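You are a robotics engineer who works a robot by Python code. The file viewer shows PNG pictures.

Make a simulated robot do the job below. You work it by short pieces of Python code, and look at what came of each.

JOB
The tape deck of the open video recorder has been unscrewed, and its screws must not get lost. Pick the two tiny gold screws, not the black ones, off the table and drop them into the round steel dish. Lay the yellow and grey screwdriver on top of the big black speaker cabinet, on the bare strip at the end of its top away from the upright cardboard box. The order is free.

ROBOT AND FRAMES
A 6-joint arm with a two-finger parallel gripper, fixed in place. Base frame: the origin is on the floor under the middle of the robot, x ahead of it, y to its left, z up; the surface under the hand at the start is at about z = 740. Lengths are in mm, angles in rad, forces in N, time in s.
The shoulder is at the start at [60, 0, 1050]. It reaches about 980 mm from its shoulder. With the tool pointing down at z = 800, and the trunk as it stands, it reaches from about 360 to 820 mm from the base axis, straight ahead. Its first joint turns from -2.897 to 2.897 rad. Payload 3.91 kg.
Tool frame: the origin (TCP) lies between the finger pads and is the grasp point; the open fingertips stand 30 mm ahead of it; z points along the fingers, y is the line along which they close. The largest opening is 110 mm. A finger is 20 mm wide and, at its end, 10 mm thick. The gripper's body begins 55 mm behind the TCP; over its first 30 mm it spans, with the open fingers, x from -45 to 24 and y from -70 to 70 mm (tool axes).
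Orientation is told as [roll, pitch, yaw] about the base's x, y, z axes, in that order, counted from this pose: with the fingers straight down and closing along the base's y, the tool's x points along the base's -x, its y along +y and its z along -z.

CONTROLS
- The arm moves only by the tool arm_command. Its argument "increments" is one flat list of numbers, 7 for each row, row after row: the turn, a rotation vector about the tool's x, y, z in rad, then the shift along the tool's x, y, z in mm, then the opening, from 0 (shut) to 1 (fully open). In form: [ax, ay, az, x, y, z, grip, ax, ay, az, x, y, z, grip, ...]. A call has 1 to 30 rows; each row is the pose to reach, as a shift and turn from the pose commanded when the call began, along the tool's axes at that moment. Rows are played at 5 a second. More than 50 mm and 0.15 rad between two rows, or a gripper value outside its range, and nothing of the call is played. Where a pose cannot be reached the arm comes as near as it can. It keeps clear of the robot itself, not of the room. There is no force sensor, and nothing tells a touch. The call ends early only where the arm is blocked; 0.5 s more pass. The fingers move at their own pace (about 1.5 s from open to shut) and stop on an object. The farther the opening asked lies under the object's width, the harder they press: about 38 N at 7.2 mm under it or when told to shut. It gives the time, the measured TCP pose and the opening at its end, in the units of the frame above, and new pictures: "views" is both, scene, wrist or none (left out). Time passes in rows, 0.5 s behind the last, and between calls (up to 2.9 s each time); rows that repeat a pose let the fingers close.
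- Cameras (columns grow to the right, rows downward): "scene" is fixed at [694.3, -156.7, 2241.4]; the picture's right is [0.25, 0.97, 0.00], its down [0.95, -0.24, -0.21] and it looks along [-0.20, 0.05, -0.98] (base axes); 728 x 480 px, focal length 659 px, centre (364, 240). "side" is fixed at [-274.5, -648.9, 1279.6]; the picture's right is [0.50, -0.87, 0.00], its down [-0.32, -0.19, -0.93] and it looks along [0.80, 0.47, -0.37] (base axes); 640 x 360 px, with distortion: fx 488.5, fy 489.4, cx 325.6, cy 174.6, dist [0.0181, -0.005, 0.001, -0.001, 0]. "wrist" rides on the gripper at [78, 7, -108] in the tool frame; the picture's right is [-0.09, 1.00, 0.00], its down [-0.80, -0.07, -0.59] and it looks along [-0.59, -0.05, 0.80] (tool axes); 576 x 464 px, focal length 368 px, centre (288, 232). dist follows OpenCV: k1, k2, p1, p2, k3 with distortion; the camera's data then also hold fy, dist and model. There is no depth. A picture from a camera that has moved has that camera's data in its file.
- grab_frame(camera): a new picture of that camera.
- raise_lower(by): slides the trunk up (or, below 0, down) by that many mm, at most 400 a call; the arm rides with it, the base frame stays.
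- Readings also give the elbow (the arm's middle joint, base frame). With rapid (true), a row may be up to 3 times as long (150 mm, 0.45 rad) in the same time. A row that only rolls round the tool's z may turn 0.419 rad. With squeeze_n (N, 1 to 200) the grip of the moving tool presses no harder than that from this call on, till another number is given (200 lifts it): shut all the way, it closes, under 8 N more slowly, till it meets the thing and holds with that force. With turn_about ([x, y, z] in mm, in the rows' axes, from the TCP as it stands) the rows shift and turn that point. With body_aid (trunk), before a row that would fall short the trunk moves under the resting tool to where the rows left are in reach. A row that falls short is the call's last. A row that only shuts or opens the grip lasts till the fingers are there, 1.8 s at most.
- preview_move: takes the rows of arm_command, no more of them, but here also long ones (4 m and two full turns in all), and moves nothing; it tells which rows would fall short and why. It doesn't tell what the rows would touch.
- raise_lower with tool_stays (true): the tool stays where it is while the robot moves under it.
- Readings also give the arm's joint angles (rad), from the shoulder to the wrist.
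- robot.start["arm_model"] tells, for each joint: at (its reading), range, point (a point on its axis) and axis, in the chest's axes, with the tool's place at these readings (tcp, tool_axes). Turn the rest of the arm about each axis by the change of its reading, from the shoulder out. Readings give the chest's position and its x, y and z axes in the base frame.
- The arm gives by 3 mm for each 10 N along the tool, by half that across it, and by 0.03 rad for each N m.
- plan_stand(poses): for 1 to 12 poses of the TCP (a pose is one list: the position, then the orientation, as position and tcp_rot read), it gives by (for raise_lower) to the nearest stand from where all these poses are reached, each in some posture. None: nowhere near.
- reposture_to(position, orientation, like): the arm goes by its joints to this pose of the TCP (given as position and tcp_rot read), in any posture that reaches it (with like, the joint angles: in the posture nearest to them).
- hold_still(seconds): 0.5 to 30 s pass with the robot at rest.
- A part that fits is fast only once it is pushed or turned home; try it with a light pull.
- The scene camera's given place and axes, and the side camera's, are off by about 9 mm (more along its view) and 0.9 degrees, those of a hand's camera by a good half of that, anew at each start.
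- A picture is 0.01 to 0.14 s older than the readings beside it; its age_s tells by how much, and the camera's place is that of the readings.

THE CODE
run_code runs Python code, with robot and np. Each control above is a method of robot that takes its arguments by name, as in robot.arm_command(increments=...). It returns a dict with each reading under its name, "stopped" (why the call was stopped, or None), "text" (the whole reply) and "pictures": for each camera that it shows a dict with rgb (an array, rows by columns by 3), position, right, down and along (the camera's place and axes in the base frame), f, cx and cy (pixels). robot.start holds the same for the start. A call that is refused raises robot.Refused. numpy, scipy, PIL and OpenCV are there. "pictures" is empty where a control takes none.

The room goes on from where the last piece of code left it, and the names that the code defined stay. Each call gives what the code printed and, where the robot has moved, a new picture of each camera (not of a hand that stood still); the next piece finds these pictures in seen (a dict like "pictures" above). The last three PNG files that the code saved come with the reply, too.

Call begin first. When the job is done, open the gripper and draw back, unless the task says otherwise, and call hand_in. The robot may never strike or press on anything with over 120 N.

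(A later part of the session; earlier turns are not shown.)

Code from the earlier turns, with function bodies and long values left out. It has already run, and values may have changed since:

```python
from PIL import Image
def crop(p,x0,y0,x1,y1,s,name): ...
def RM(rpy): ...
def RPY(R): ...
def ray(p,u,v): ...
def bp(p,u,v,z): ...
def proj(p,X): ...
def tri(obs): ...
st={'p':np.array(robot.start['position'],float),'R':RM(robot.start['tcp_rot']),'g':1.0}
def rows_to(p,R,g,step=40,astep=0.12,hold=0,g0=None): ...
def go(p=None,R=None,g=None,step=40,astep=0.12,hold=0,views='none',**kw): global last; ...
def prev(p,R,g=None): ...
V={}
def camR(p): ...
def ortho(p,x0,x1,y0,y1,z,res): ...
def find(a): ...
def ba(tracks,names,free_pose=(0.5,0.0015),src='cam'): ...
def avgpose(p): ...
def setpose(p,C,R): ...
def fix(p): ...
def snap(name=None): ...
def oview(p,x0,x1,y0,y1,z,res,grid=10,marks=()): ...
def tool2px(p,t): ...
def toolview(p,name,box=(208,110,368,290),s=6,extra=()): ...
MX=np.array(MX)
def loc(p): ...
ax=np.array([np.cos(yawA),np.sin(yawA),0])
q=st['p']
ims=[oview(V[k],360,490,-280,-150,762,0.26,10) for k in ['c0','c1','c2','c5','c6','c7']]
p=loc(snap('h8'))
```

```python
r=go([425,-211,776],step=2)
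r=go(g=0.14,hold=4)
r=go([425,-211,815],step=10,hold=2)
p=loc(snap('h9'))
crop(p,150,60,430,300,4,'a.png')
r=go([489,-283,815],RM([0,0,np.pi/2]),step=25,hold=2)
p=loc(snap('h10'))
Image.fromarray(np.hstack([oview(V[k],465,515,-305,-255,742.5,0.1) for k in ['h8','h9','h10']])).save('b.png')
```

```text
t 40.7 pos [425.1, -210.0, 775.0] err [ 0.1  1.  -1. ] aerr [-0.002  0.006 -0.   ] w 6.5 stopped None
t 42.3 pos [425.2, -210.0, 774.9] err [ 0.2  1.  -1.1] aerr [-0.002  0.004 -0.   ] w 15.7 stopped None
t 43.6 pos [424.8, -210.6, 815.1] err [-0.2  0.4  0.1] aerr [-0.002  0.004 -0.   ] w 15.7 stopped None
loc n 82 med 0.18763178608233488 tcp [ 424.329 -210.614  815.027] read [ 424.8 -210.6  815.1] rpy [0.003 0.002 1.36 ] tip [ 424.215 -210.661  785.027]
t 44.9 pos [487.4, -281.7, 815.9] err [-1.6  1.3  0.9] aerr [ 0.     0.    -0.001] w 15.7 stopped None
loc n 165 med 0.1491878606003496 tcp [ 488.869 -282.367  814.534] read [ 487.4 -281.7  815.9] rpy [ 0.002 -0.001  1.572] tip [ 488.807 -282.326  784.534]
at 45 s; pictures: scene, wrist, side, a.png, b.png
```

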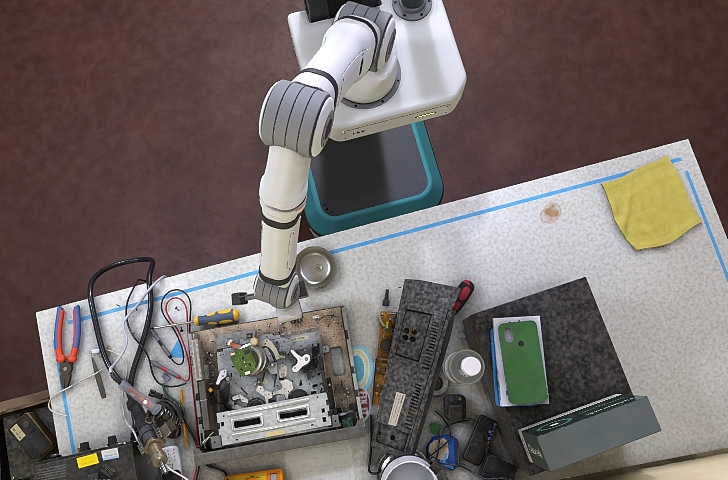

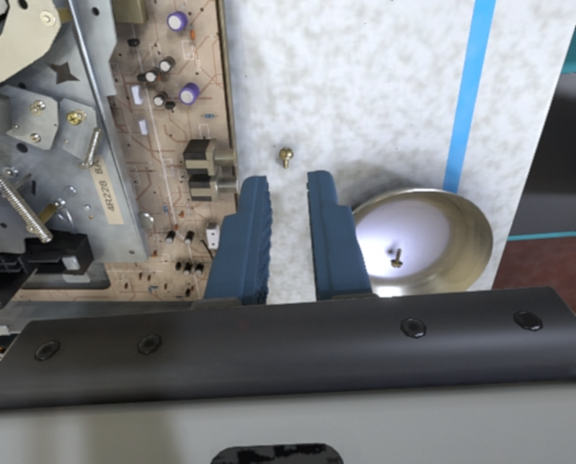

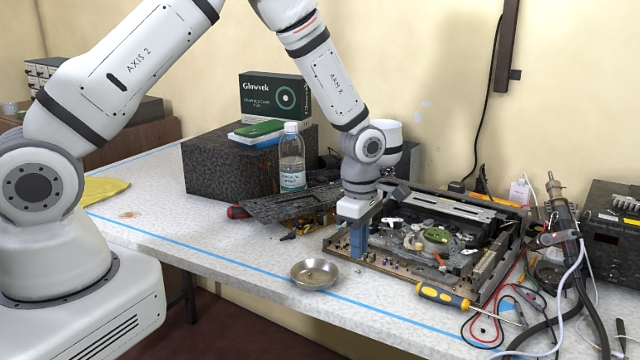

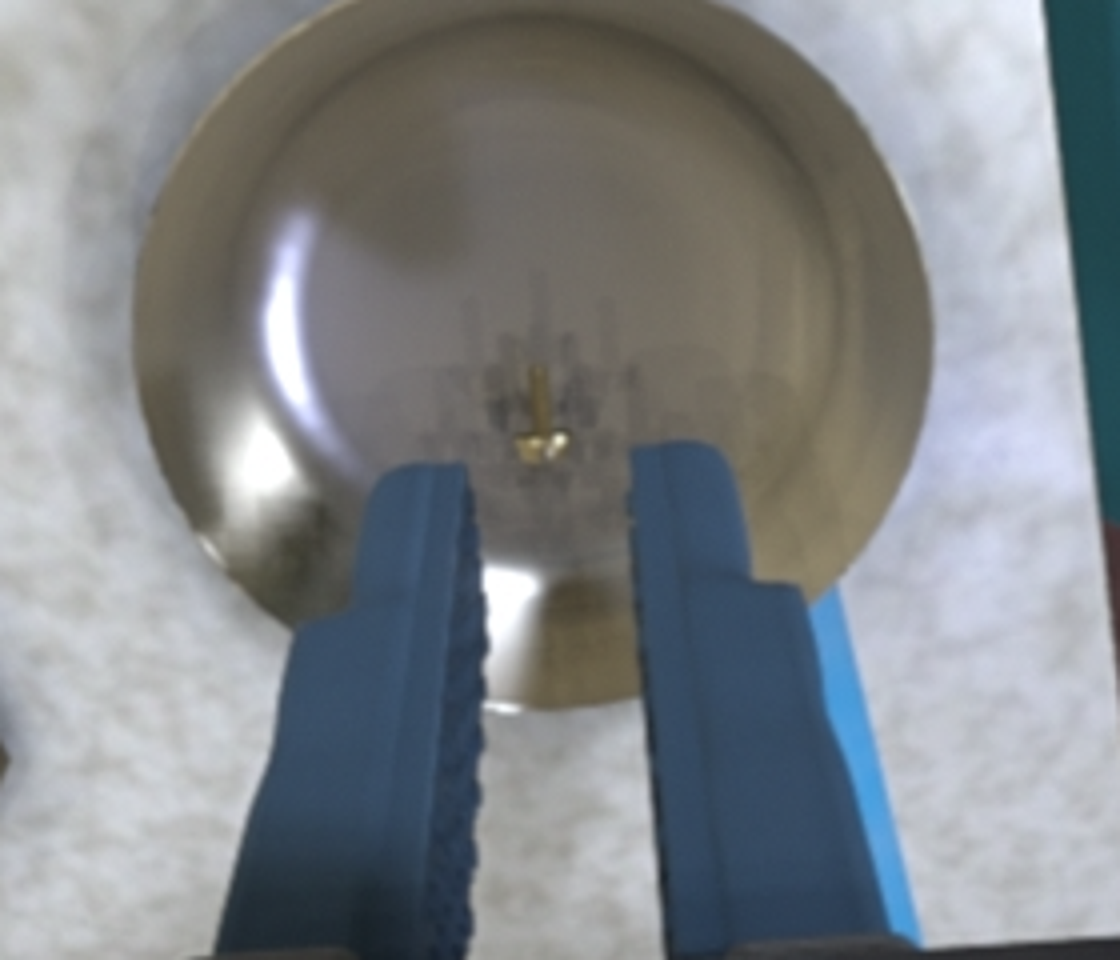

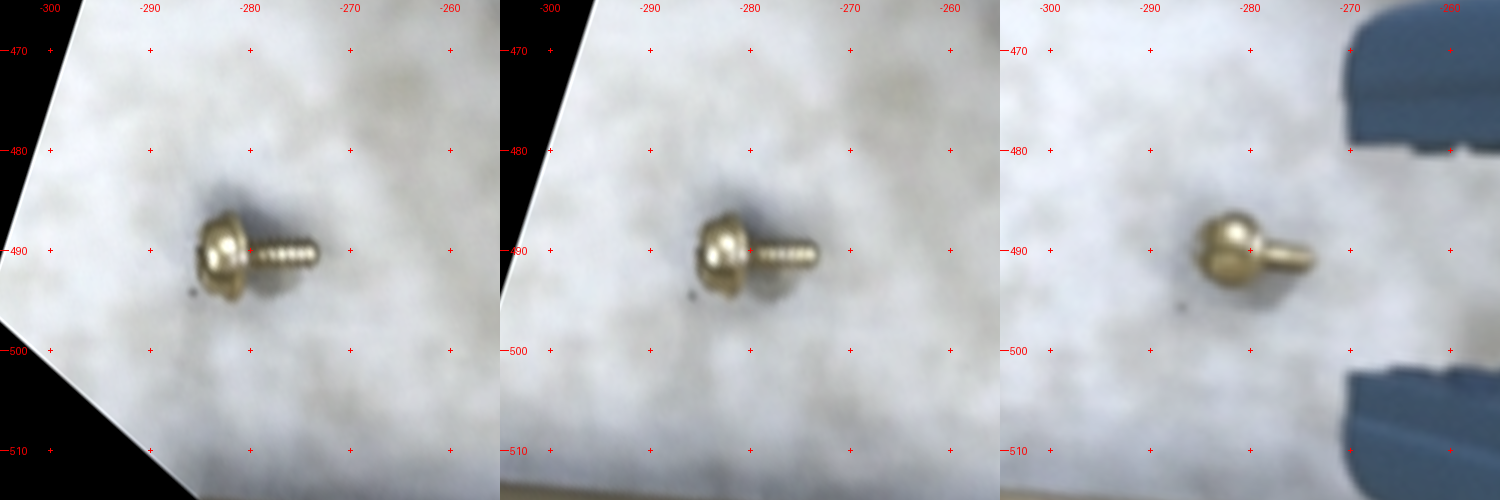

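```python
ims=[oview(V[k],490,540,-310,-260,z,0.1,5) for z in (757,767) for k in ['c2','c4','h10']]
Image.fromarray(np.vstack([np.hstack(ims[:3]),np.hstack(ims[3:])])).save('a.png')
print([V[k]['position'] for k in ['c2','c4','h10']])
m=(MX[:,0]>505)&(MX[:,0]<545)&(MX[:,1]>-305)&(MX[:,1]<-262);print(MX[m])
```

```text
[array([ 449.793, -366.665,  989.86 ]), array([ 462.691, -199.99 ,  989.879]), array([ 481.833, -362.67 ,  924.005])]
[[ 528.319 -295.695  766.577]
 [ 525.487 -280.814  767.002]
 [ 526.164 -272.212  767.092]
 [ 535.769 -270.296  764.993]
 [ 530.939 -270.048  767.388]
 [ 533.701 -287.971  767.539]
 [ 513.495 -283.663  739.765]
 [ 535.039 -281.262  766.864]
 [ 525.508 -280.829  766.965]
 [ 517.423 -278.816  762.557]
 [ 524.423 -273.19   764.304]
 [ 536.111 -273.322  766.103]
 [ 511.833 -302.57   739.725]
 [ 514.576 -280.02   756.716]
 [ 523.507 -276.421  762.442]
 [ 512.814 -273.906  739.383]
 [ 532.962 -299.097  765.993]
 [ 516.148 -293.303  760.395]
 [ 512.008 -265.592  740.057]
 [ 514.761 -277.52   739.757]
 [ 526.139 -272.021  767.149]
 [ 531.925 -292.031  767.241]
 [ 521.841 -290.306  765.557]
 [ 512.735 -273.86   739.837]
 [ 534.633 -277.616  765.504]
 [ 528.072 -277.029  765.184]]
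at 45 s; pictures: a.png
```

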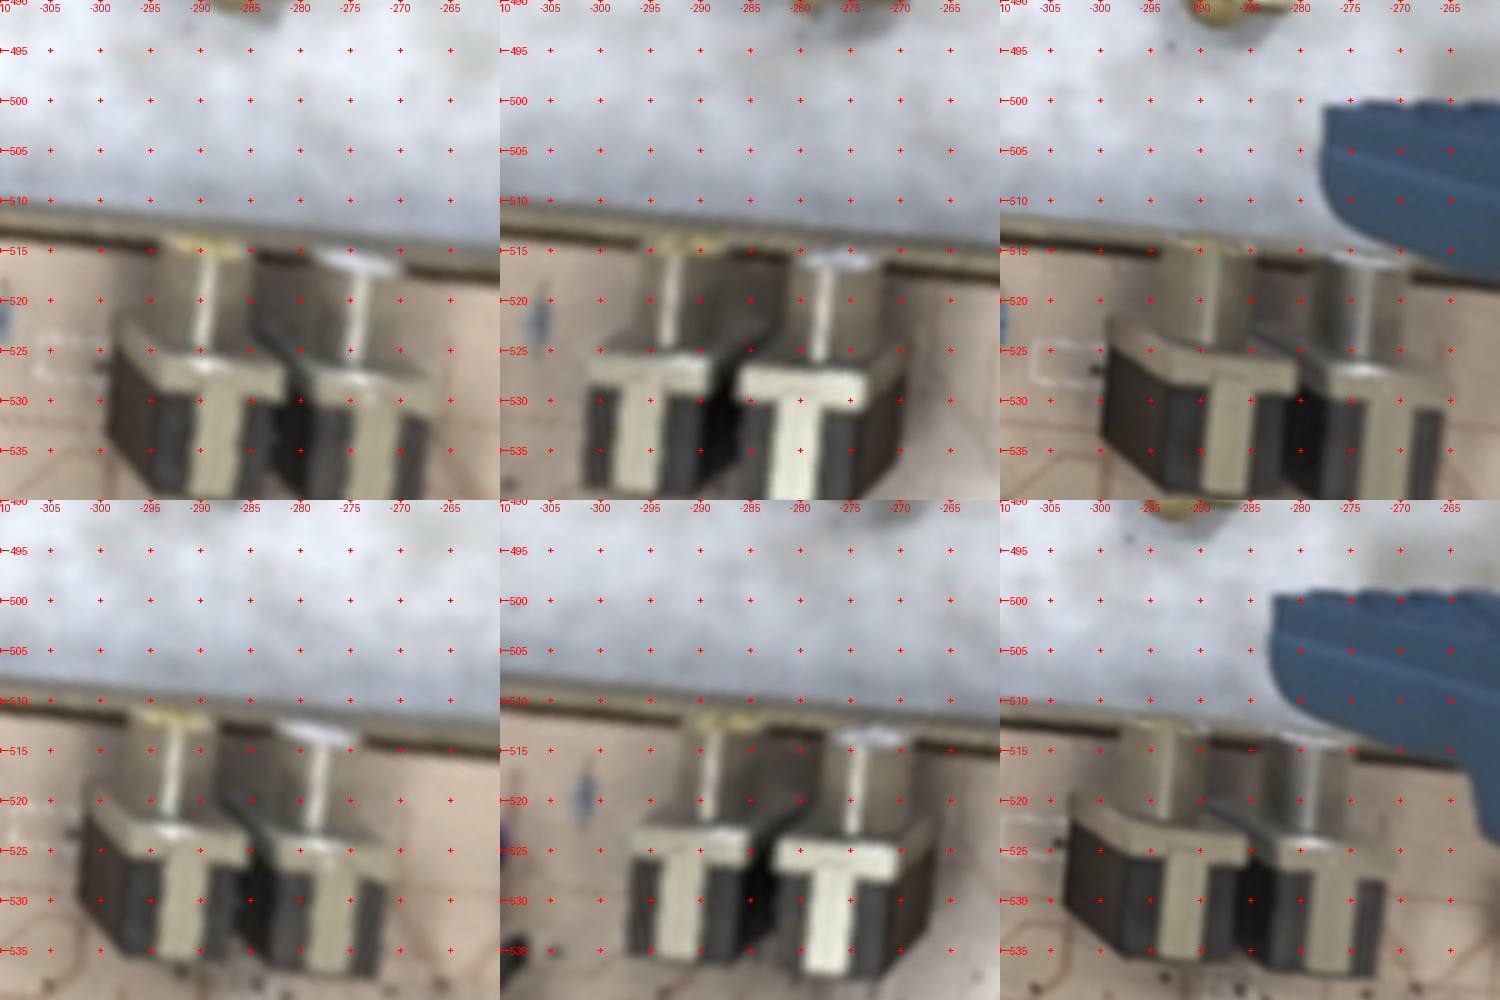

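```python
r=go([489.5,-281.5,790],RM([0,0,1.59]),step=10,hold=1)
r=go([489.5,-281.5,775],step=5,hold=2)
p=loc(snap('h11'))
toolview(p,'a.png',extra=[(490.2,-282,743)])
```

```text
t 45.9 pos [489.9, -280.3, 789.4] err [ 0.4  1.2 -0.6] aerr [ 0.003  0.001 -0.002] w 15.7 stopped None
t 47.0 pos [489.0, -280.8, 774.9] err [-0.5  0.7 -0.1] aerr [ 0.003  0.001 -0.002] w 15.7 stopped None
loc n 125 med 0.24632124879971684 tcp [ 488.947 -281.201  774.397] read [ 489.  -280.8  774.9] rpy [ 0.002 -0.004  1.589] tip [ 488.895 -281.09   744.398]
at 47 s; pictures: scene, wrist, side, a.png
```

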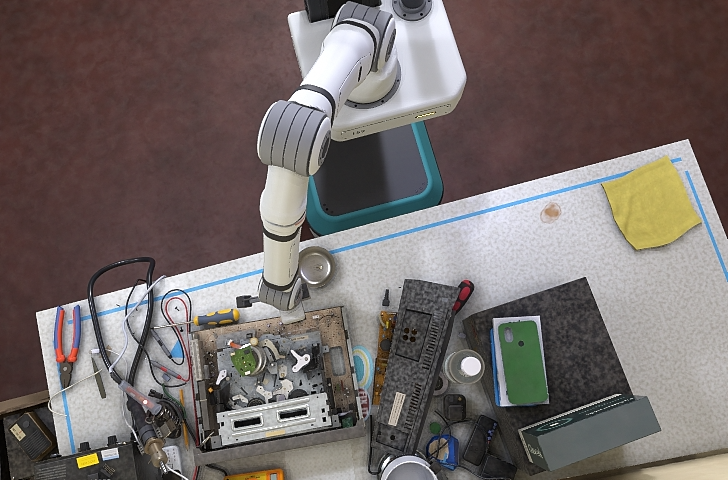

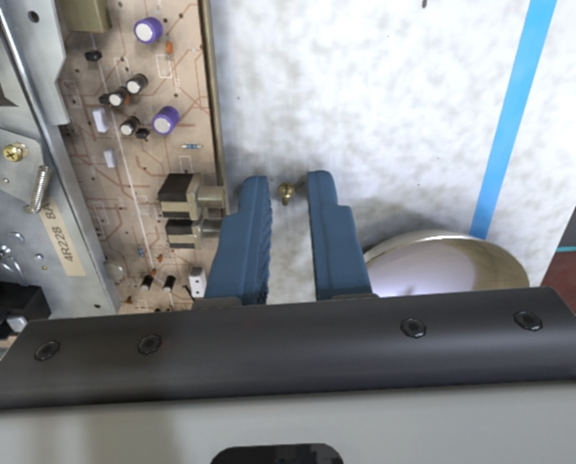

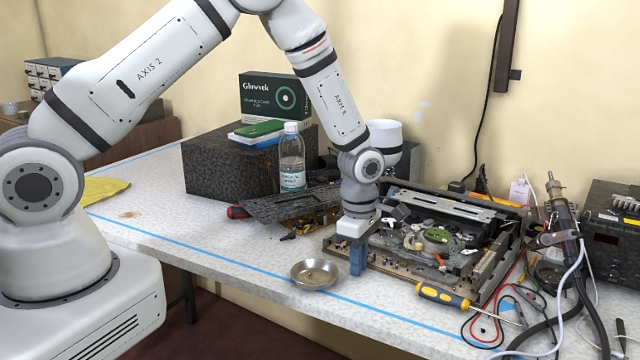

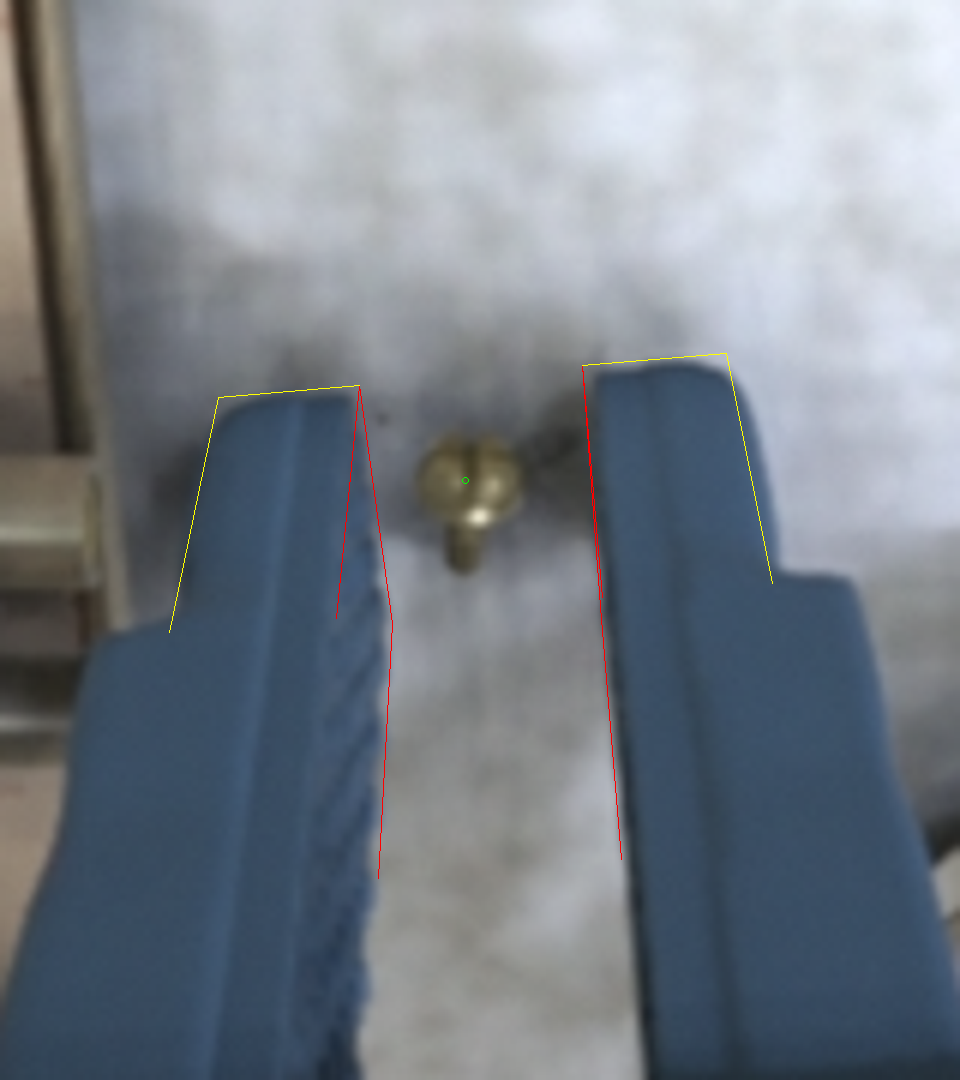

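```python
r=go([490.3,-281.5,770.7],step=1.5,hold=2)
p=loc(snap('h12'))
dz=770.2-p['tcp'][2]
if abs(dz)>0.4 and abs(dz)<2:
    r=go(st['p']+[0,0,dz],hold=2); p=loc(snap('h12'))
r=go(g=0.0,hold=6,squeeze_n=7)
r=go([490.3,-281.5,778],step=2,hold=1)
r=go([490,-281.5,812],step=8,hold=2)
p=loc(snap('h13'))
toolview(p,'a.png',extra=[(490.2,-282,743)])
```

```text
t 48.1 pos [490.3, -280.4, 771.2] err [0.  1.1 0.5] aerr [ 0.003 -0.001 -0.002] w 15.7 stopped None
loc n 118 med 0.24528190885108359 tcp [ 490.39  -280.615  771.03 ] read [ 490.3 -280.4  771.2] rpy [ 0.001 -0.004  1.589] tip [ 490.369 -280.495  741.03 ]
t 48.8 pos [490.5, -280.8, 770.2] err [0.2 0.7 0.3] aerr [ 0.003 -0.001 -0.002] w 15.7 stopped None
loc n 115 med 0.2235432325157376 tcp [ 490.556 -280.502  769.679] read [ 490.5 -280.8  770.2] rpy [ 0.003 -0.002  1.589] tip [ 490.478 -280.445  739.679]
t 51.0 pos [488.4, -280.5, 770.1] err [-1.9  1.   0.2] aerr [ 0.001 -0.001 -0.002] w 6.4 stopped None
t 52.3 pos [489.5, -280.0, 775.6] err [-0.8  1.5 -2.4] aerr [ 0.001 -0.001 -0.002] w 6.4 stopped None
t 53.8 pos [489.8, -281.4, 810.8] err [-0.2  0.1 -1.2] aerr [ 0.001 -0.001 -0.002] w 6.4 stopped None
loc n 114 med 0.18682432321668332 tcp [ 490.353 -280.644  812.085] read [ 489.8 -281.4  810.8] rpy [ 0.001 -0.006  1.588] tip [ 490.306 -280.476  782.086]
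at 54 s; pictures: scene, wrist, side, a.png
```

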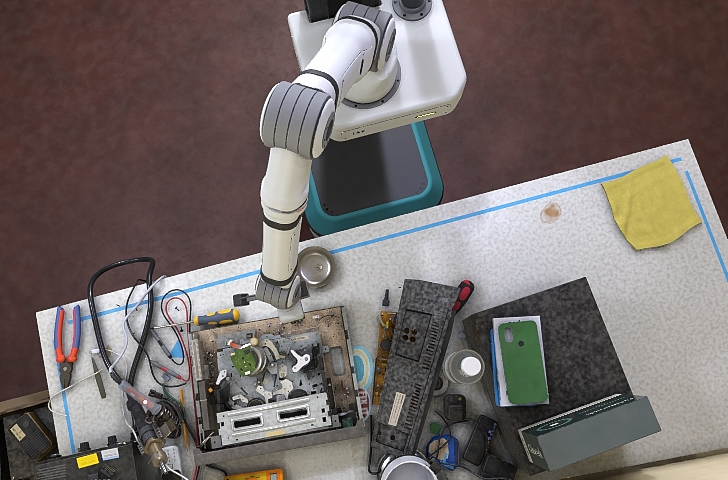

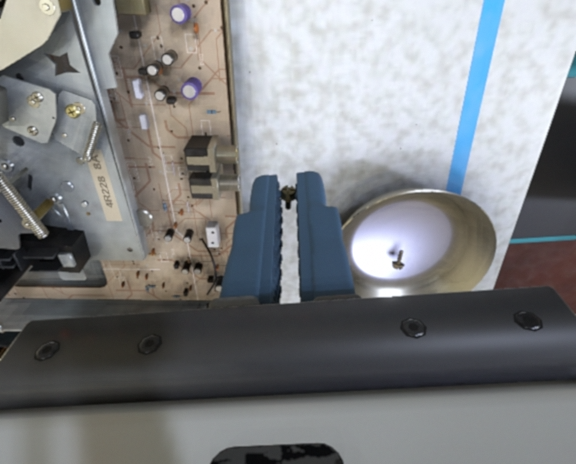

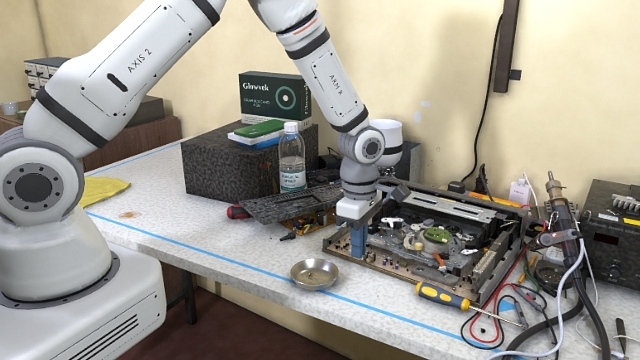

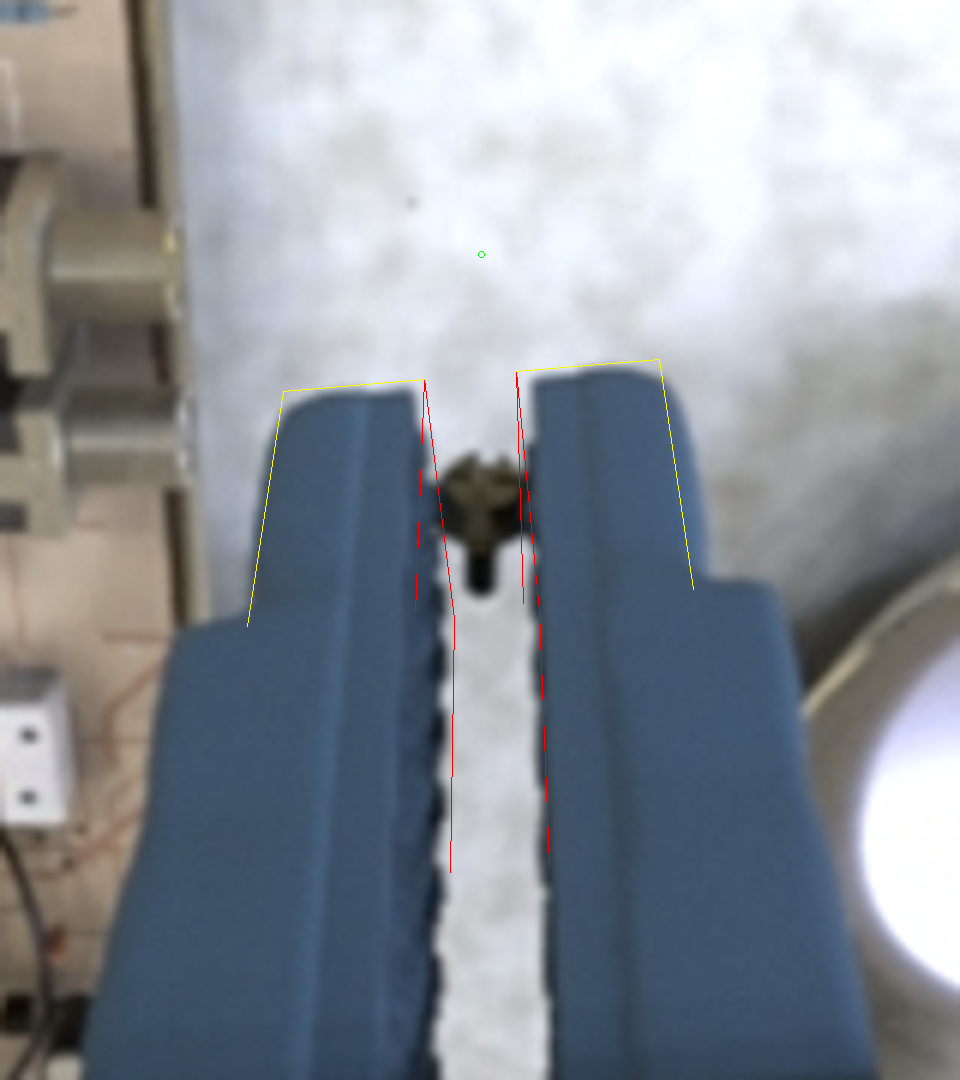

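```python
print(bp(V['h13'],398,252,743),bp(V['h13'],398,267,745))
r=go([425,-227,812],step=15,hold=1)
r=go([425,-227,778],step=7,hold=2)
p=snap('h14')
r=go(g=0.14,hold=4)
r=go([425,-227,830],step=12,hold=2)
p=loc(snap('h15'))
crop(V['h14'],150,60,430,300,3,'a.png')
crop(p,150,20,430,260,4,'b.png')
```

```text
[ 426.886 -209.968  743.   ] [ 426.315 -199.132  745.   ]
t 55.5 pos [426.1, -225.0, 810.8] err [ 1.1  2.  -1.2] aerr [ 0.001 -0.001 -0.002] w 6.4 stopped None
t 57.0 pos [424.9, -227.7, 779.0] err [-0.1 -0.7  1. ] aerr [ 0.001 -0.001 -0.002] w 6.4 stopped None
t 58.4 pos [425.1, -227.8, 778.7] err [ 0.1 -0.8  0.7] aerr [ 0.001 -0.001 -0.002] w 15.1 stopped None
t 60.0 pos [424.7, -225.5, 830.4] err [-0.3  1.5  0.4] aerr [ 0.001 -0.001 -0.002] w 15.1 stopped None
loc n 106 med 0.18659705514927796 tcp [ 425.016 -226.393  829.911] read [ 424.7 -225.5  830.4] rpy [ 0.    -0.     1.588] tip [ 425.012 -226.38   799.911]
at 60 s; pictures: scene, wrist, side, a.png, b.png
```

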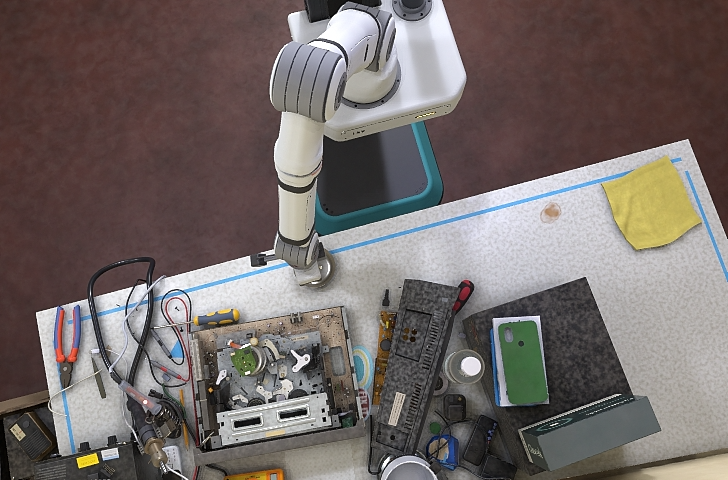

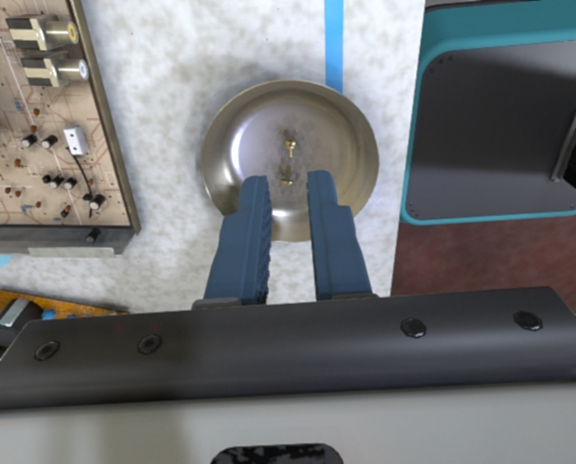

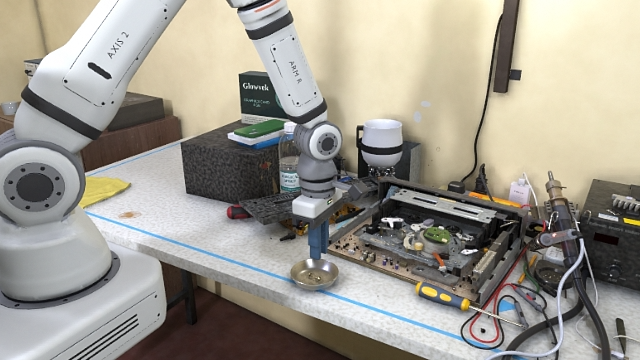

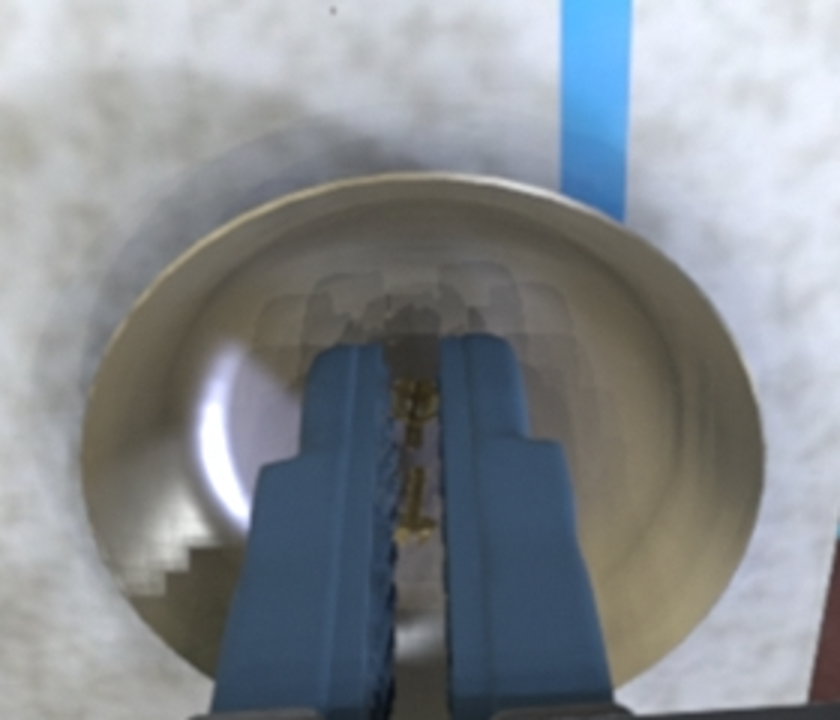

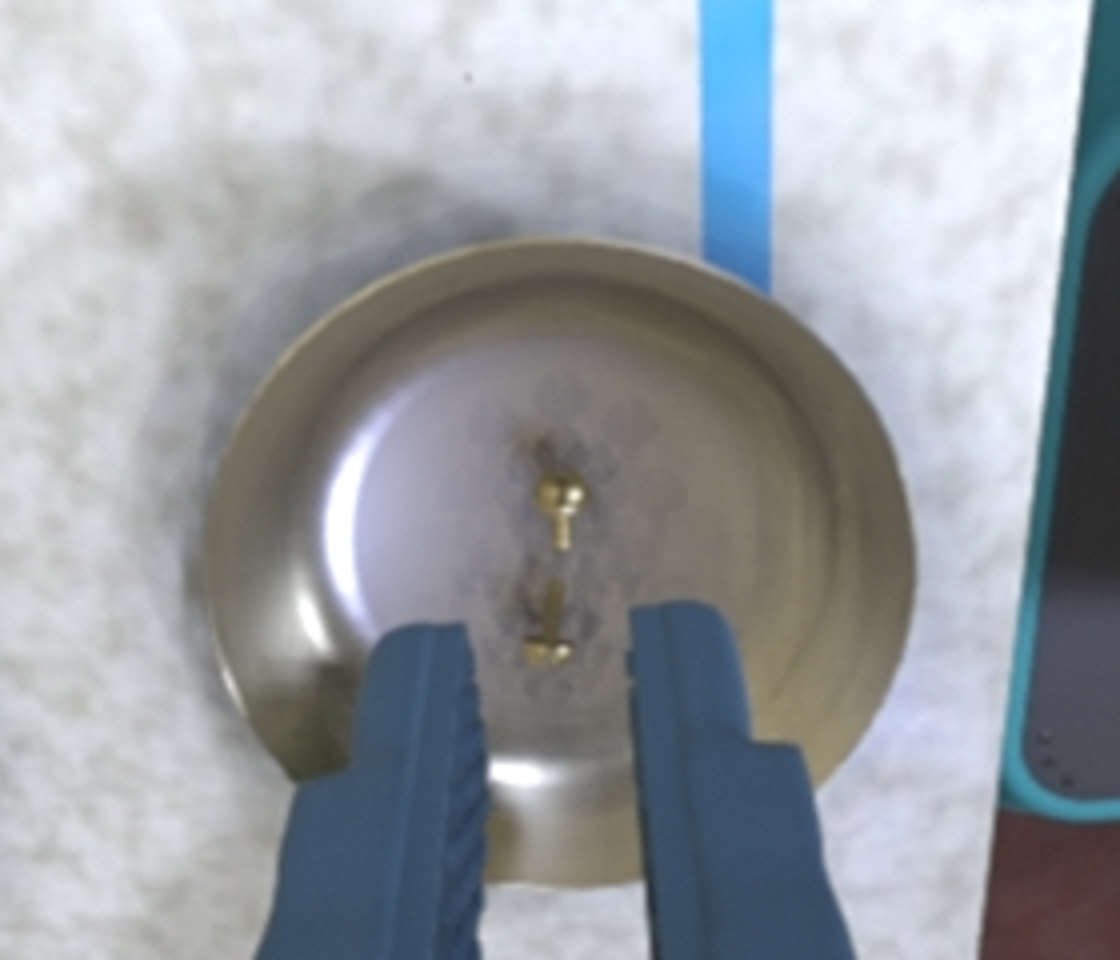

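```python
r=go([450,-227,1080],RM([0,0,0.8]),g=1.0)
vs=[([600,200,1080],[0,0,0]),([620,300,1030],[0,0,0]),([620,120,1030],[0,0,0]),([640,200,1050],[0,0,1.5]),([640,230,1050],[0,0,-1.3])]
for i,(pp,rp) in enumerate(vs):
    r=go(pp,RM(rp),hold=3)
    if r['stopped']: break
    snap('s%d'%i)
ims=[V['s%d'%i]['rgb'] for i in range(5)]
Image.fromarray(np.vstack([np.hstack(ims[:3]),np.hstack(ims[3:]+[V['w0']['rgb']])])).save('a.png')
```

```text
t 61.9 pos [449.4, -227.7, 1080.3] err [-0.6 -0.7  0.3] aerr [-0.002 -0.002 -0.006] w 110.1 stopped None
t 65.0 pos [601.1, 200.9, 1080.7] err [1.1 0.9 0.7] aerr [ 0.004  0.004 -0.002] w 110.1 stopped None
t 66.4 pos [620.6, 299.8, 1032.5] err [ 0.6 -0.2  2.5] aerr [ 0.004  0.004 -0.002] w 110.1 stopped None
t 68.1 pos [621.3, 120.6, 1029.3] err [ 1.3  0.6 -0.7] aerr [ 0.004  0.004 -0.   ] w 110.1 stopped None
t 71.5 pos [639.5, 199.7, 1049.8] err [-0.5 -0.3 -0.2] aerr [-0.002  0.     0.   ] w 110.1 stopped None
t 77.0 pos [641.4, 230.6, 1049.3] err [ 1.4  0.6 -0.7] aerr [-0.001 -0.001  0.002] w 110.1 stopped None
at 77 s; pictures: scene, wrist, side, a.png
```

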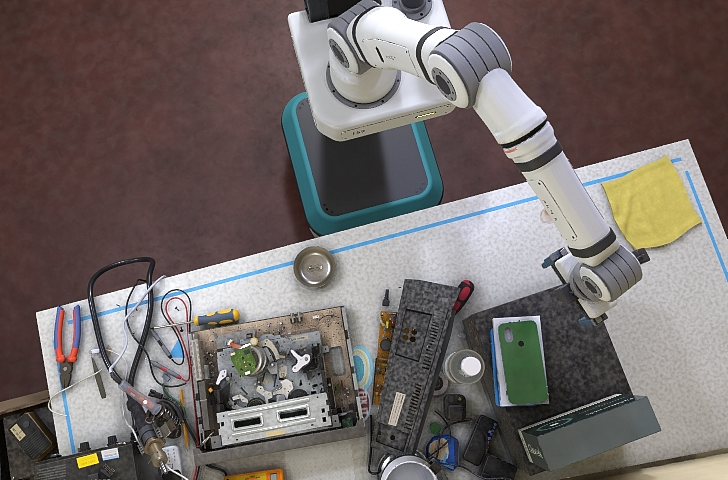

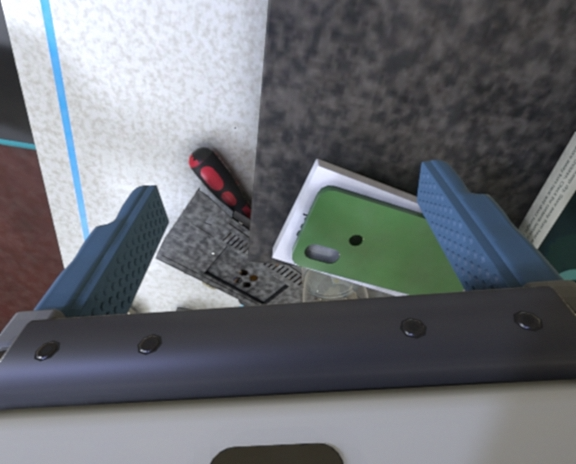

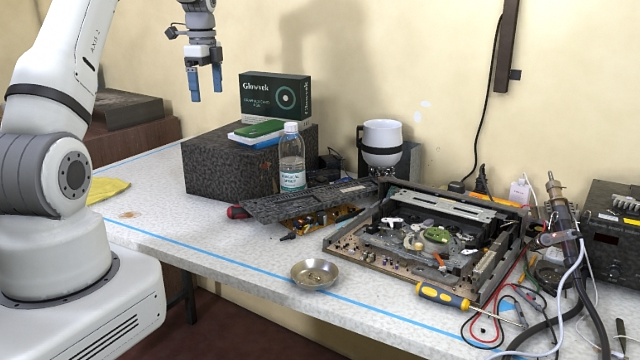

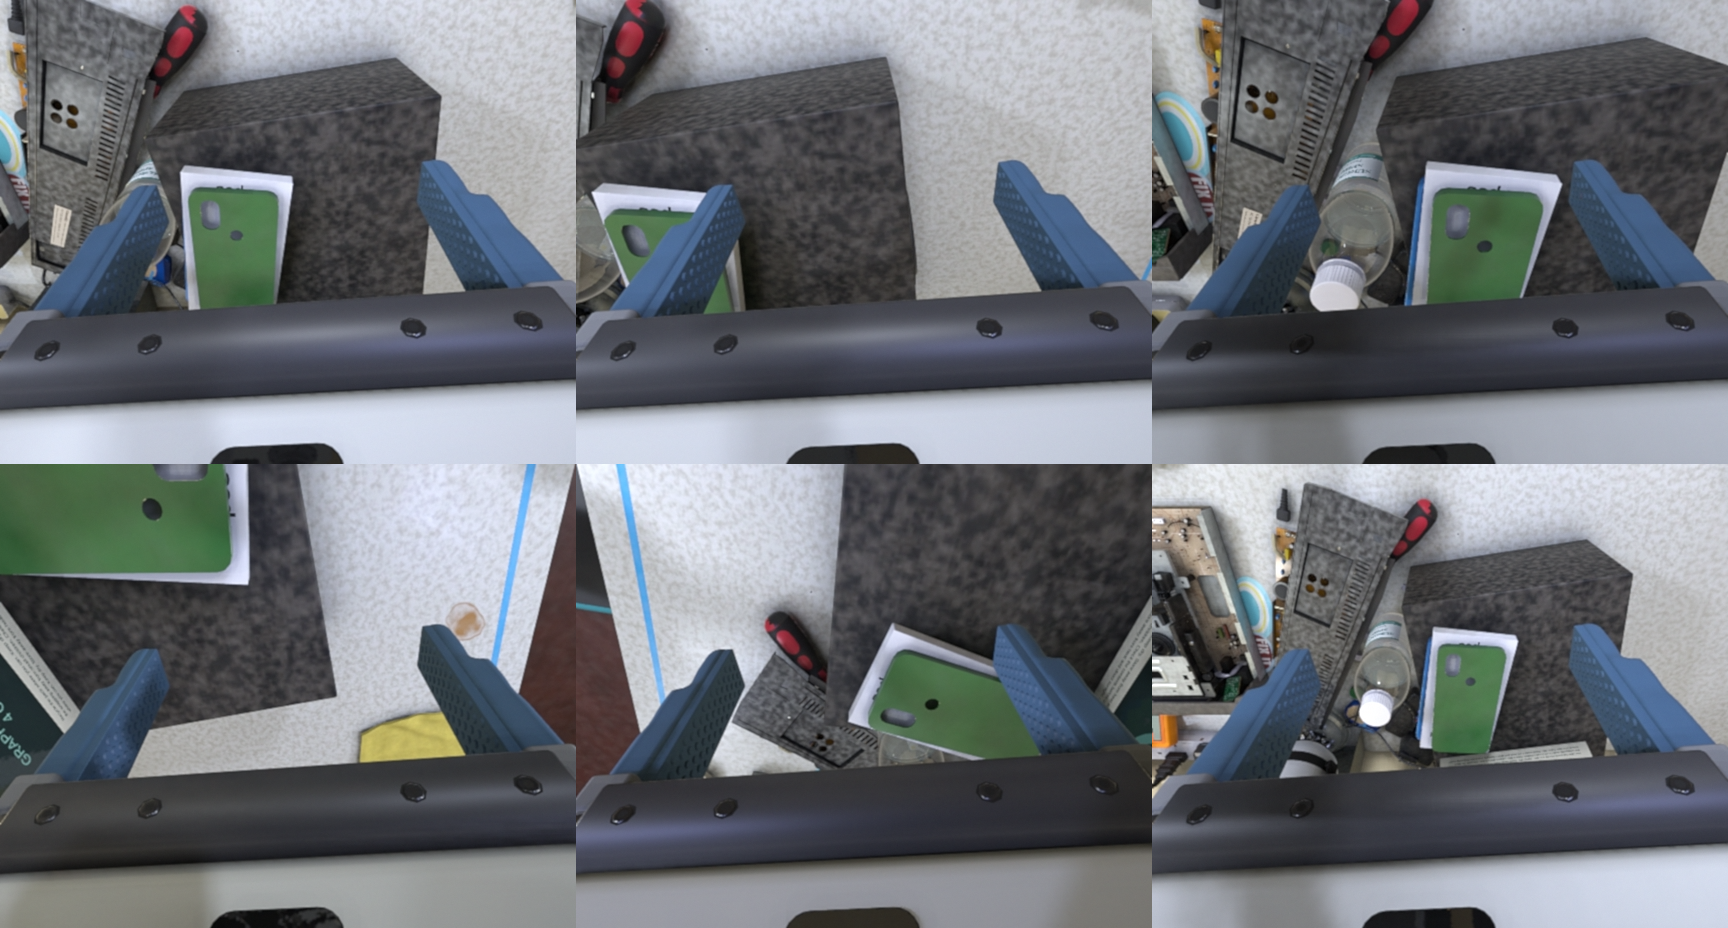

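```python
c1=tri([(V['s0'],441,96),(V['s1'],898-576,101),(V['s3'],336,697-464),(V['w0'],479,110)]);print('corner +y',c1)
c2=tri([(V['s0'],146,138),(V['s2'],1377-1152,131),(V['s4'],826-576,725-464),(V['w0'],251,142)]);print('corner -y',c2)
print('box +y',tri([(V['s0'],293,177),(V['s2'],1561-1152,175),(V['s3'],249,584-464),(V['s4'],893-576,624-464)]))
print('box -y',tri([(V['s0'],181,171),(V['s2'],1426-1152,169),(V['s4'],849-576,720-464)]))
print('bottle cap',tri([(V['s2'],1336-1152,296),(V['w0'],223,247)]))
zt=c1[0][2]
ims=[oview(V[k],570,870,40,380,zt,0.5,20) for k in ['s0','s1','s3','s4']]
Image.fromarray(np.vstack([np.hstack(ims[:2]),np.hstack(ims[2:])])).point(lambda v:255*(v/255)**0.6).save('a.png')
```

```text
corner +y (array([616.757, 322.486, 887.788]), [0.33, 0.49, 0.62, 1.28])
corner -y (array([629.519,  75.782, 887.505]), [1.45, 0.63, 1.63, 0.94])
box +y (array([666.571, 200.007, 910.227]), [1.31, 1.38, 1.12, 1.05])
box -y (array([648.744, 108.445, 916.068]), [0.64, 0.44, 0.4])
bottle cap (array([722.669,  36.104, 952.998]), [0.73, 0.73])
at 77 s; pictures: a.png
```

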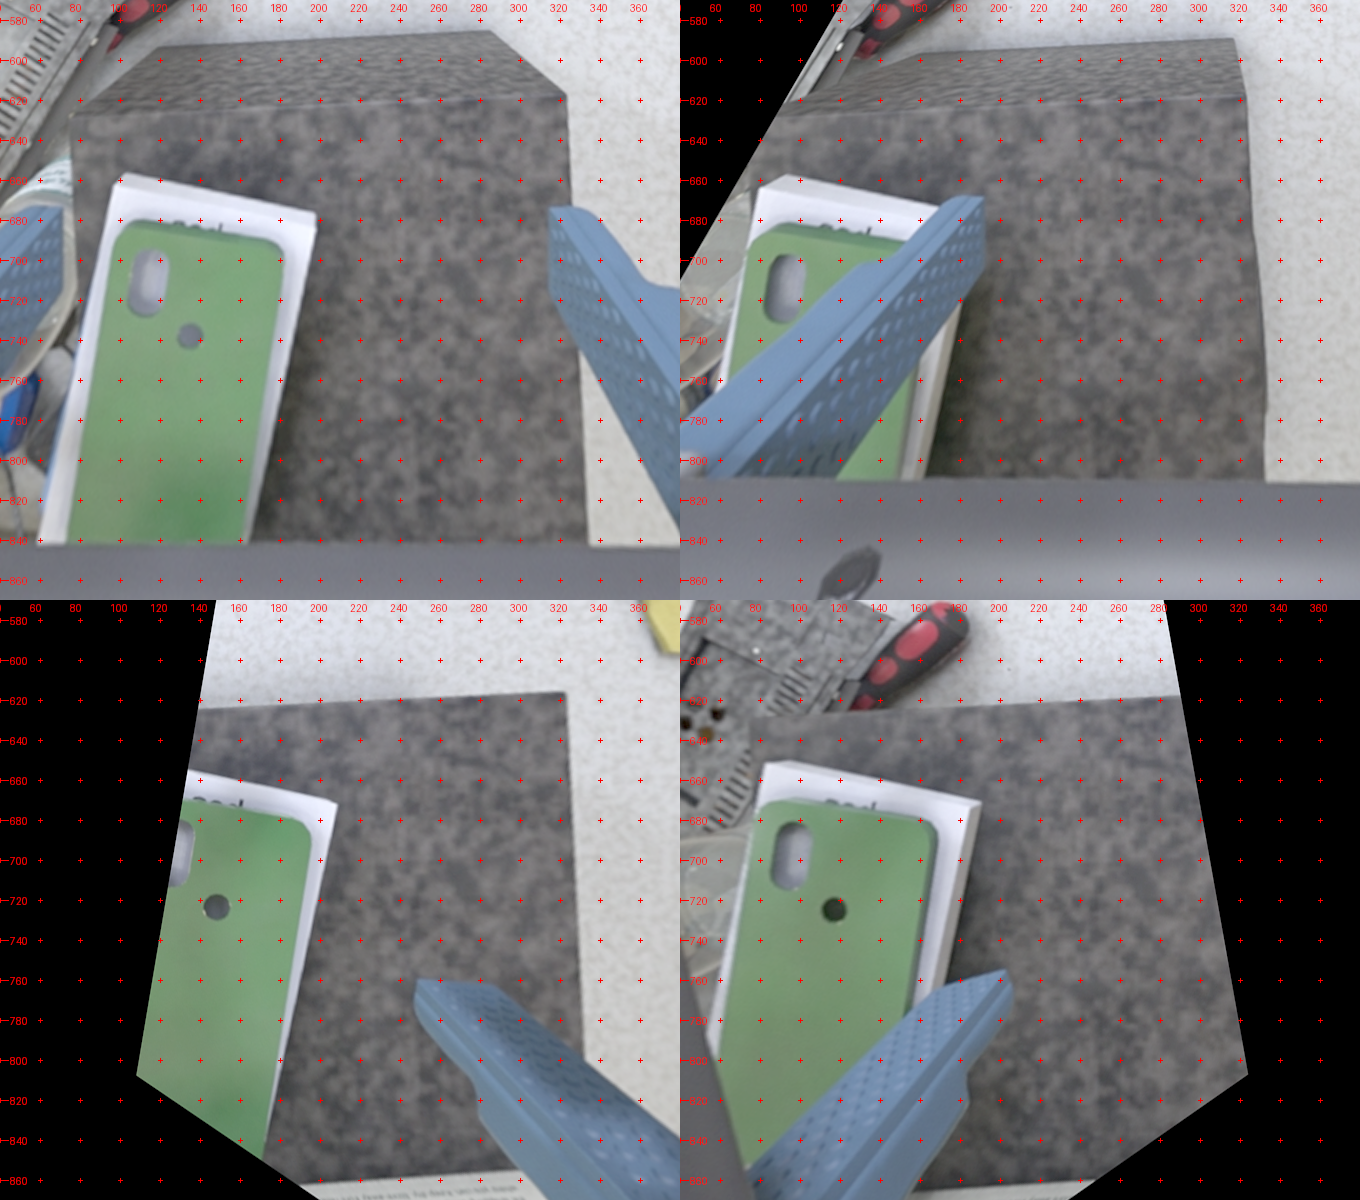

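```python
r=go([600,200,1080],RM([0,0,-1.3]))
r=go([470,-380,1080],RM([0,0,-1.57]))
vs=[([475,-450,980],[0,0,-1.57]),([475,-450,880],[0,0,-1.57]),([440,-480,940],[0,0,0]),([480,-450,880],[0,0,0])]
for i,(pp,rp) in enumerate(vs):
    r=go(pp,RM(rp),hold=3)
    if r['stopped']: break
    snap('d%d'%i)
ims=[V['d%d'%i]['rgb'] for i in range(4)]
Image.fromarray(np.vstack([np.hstack(ims[:2]),np.hstack(ims[2:])])).resize((1728,1392),Image.BICUBIC).save('a.png')
```

```text
t 77.9 pos [601.4, 200.1, 1079.1] err [ 1.4  0.1 -0.9] aerr [-0.001  0.001  0.004] w 110.1 stopped None
t 81.3 pos [466.9, -379.2, 1080.3] err [-3.1  0.8  0.3] aerr [ 0.003 -0.001  0.001] w 110.1 stopped None
t 82.8 pos [473.4, -449.1, 978.6] err [-1.6  0.9 -1.4] aerr [ 0.001 -0.001  0.001] w 110.1 stopped None
t 84.1 pos [473.3, -447.9, 878.8] err [-1.7  2.1 -1.2] aerr [ 0.001 -0.001  0.001] w 110.1 stopped None
t 87.6 pos [438.1, -480.3, 938.5] err [-1.9 -0.3 -1.5] aerr [ 0.004 -0.003 -0.005] w 110.1 stopped None
t 88.7 pos [478.7, -450.0, 880.0] err [-1.3  0.   0. ] aerr [ 0.004 -0.001 -0.006] w 110.1 stopped None
at 89 s; pictures: scene, wrist, side, a.png
```

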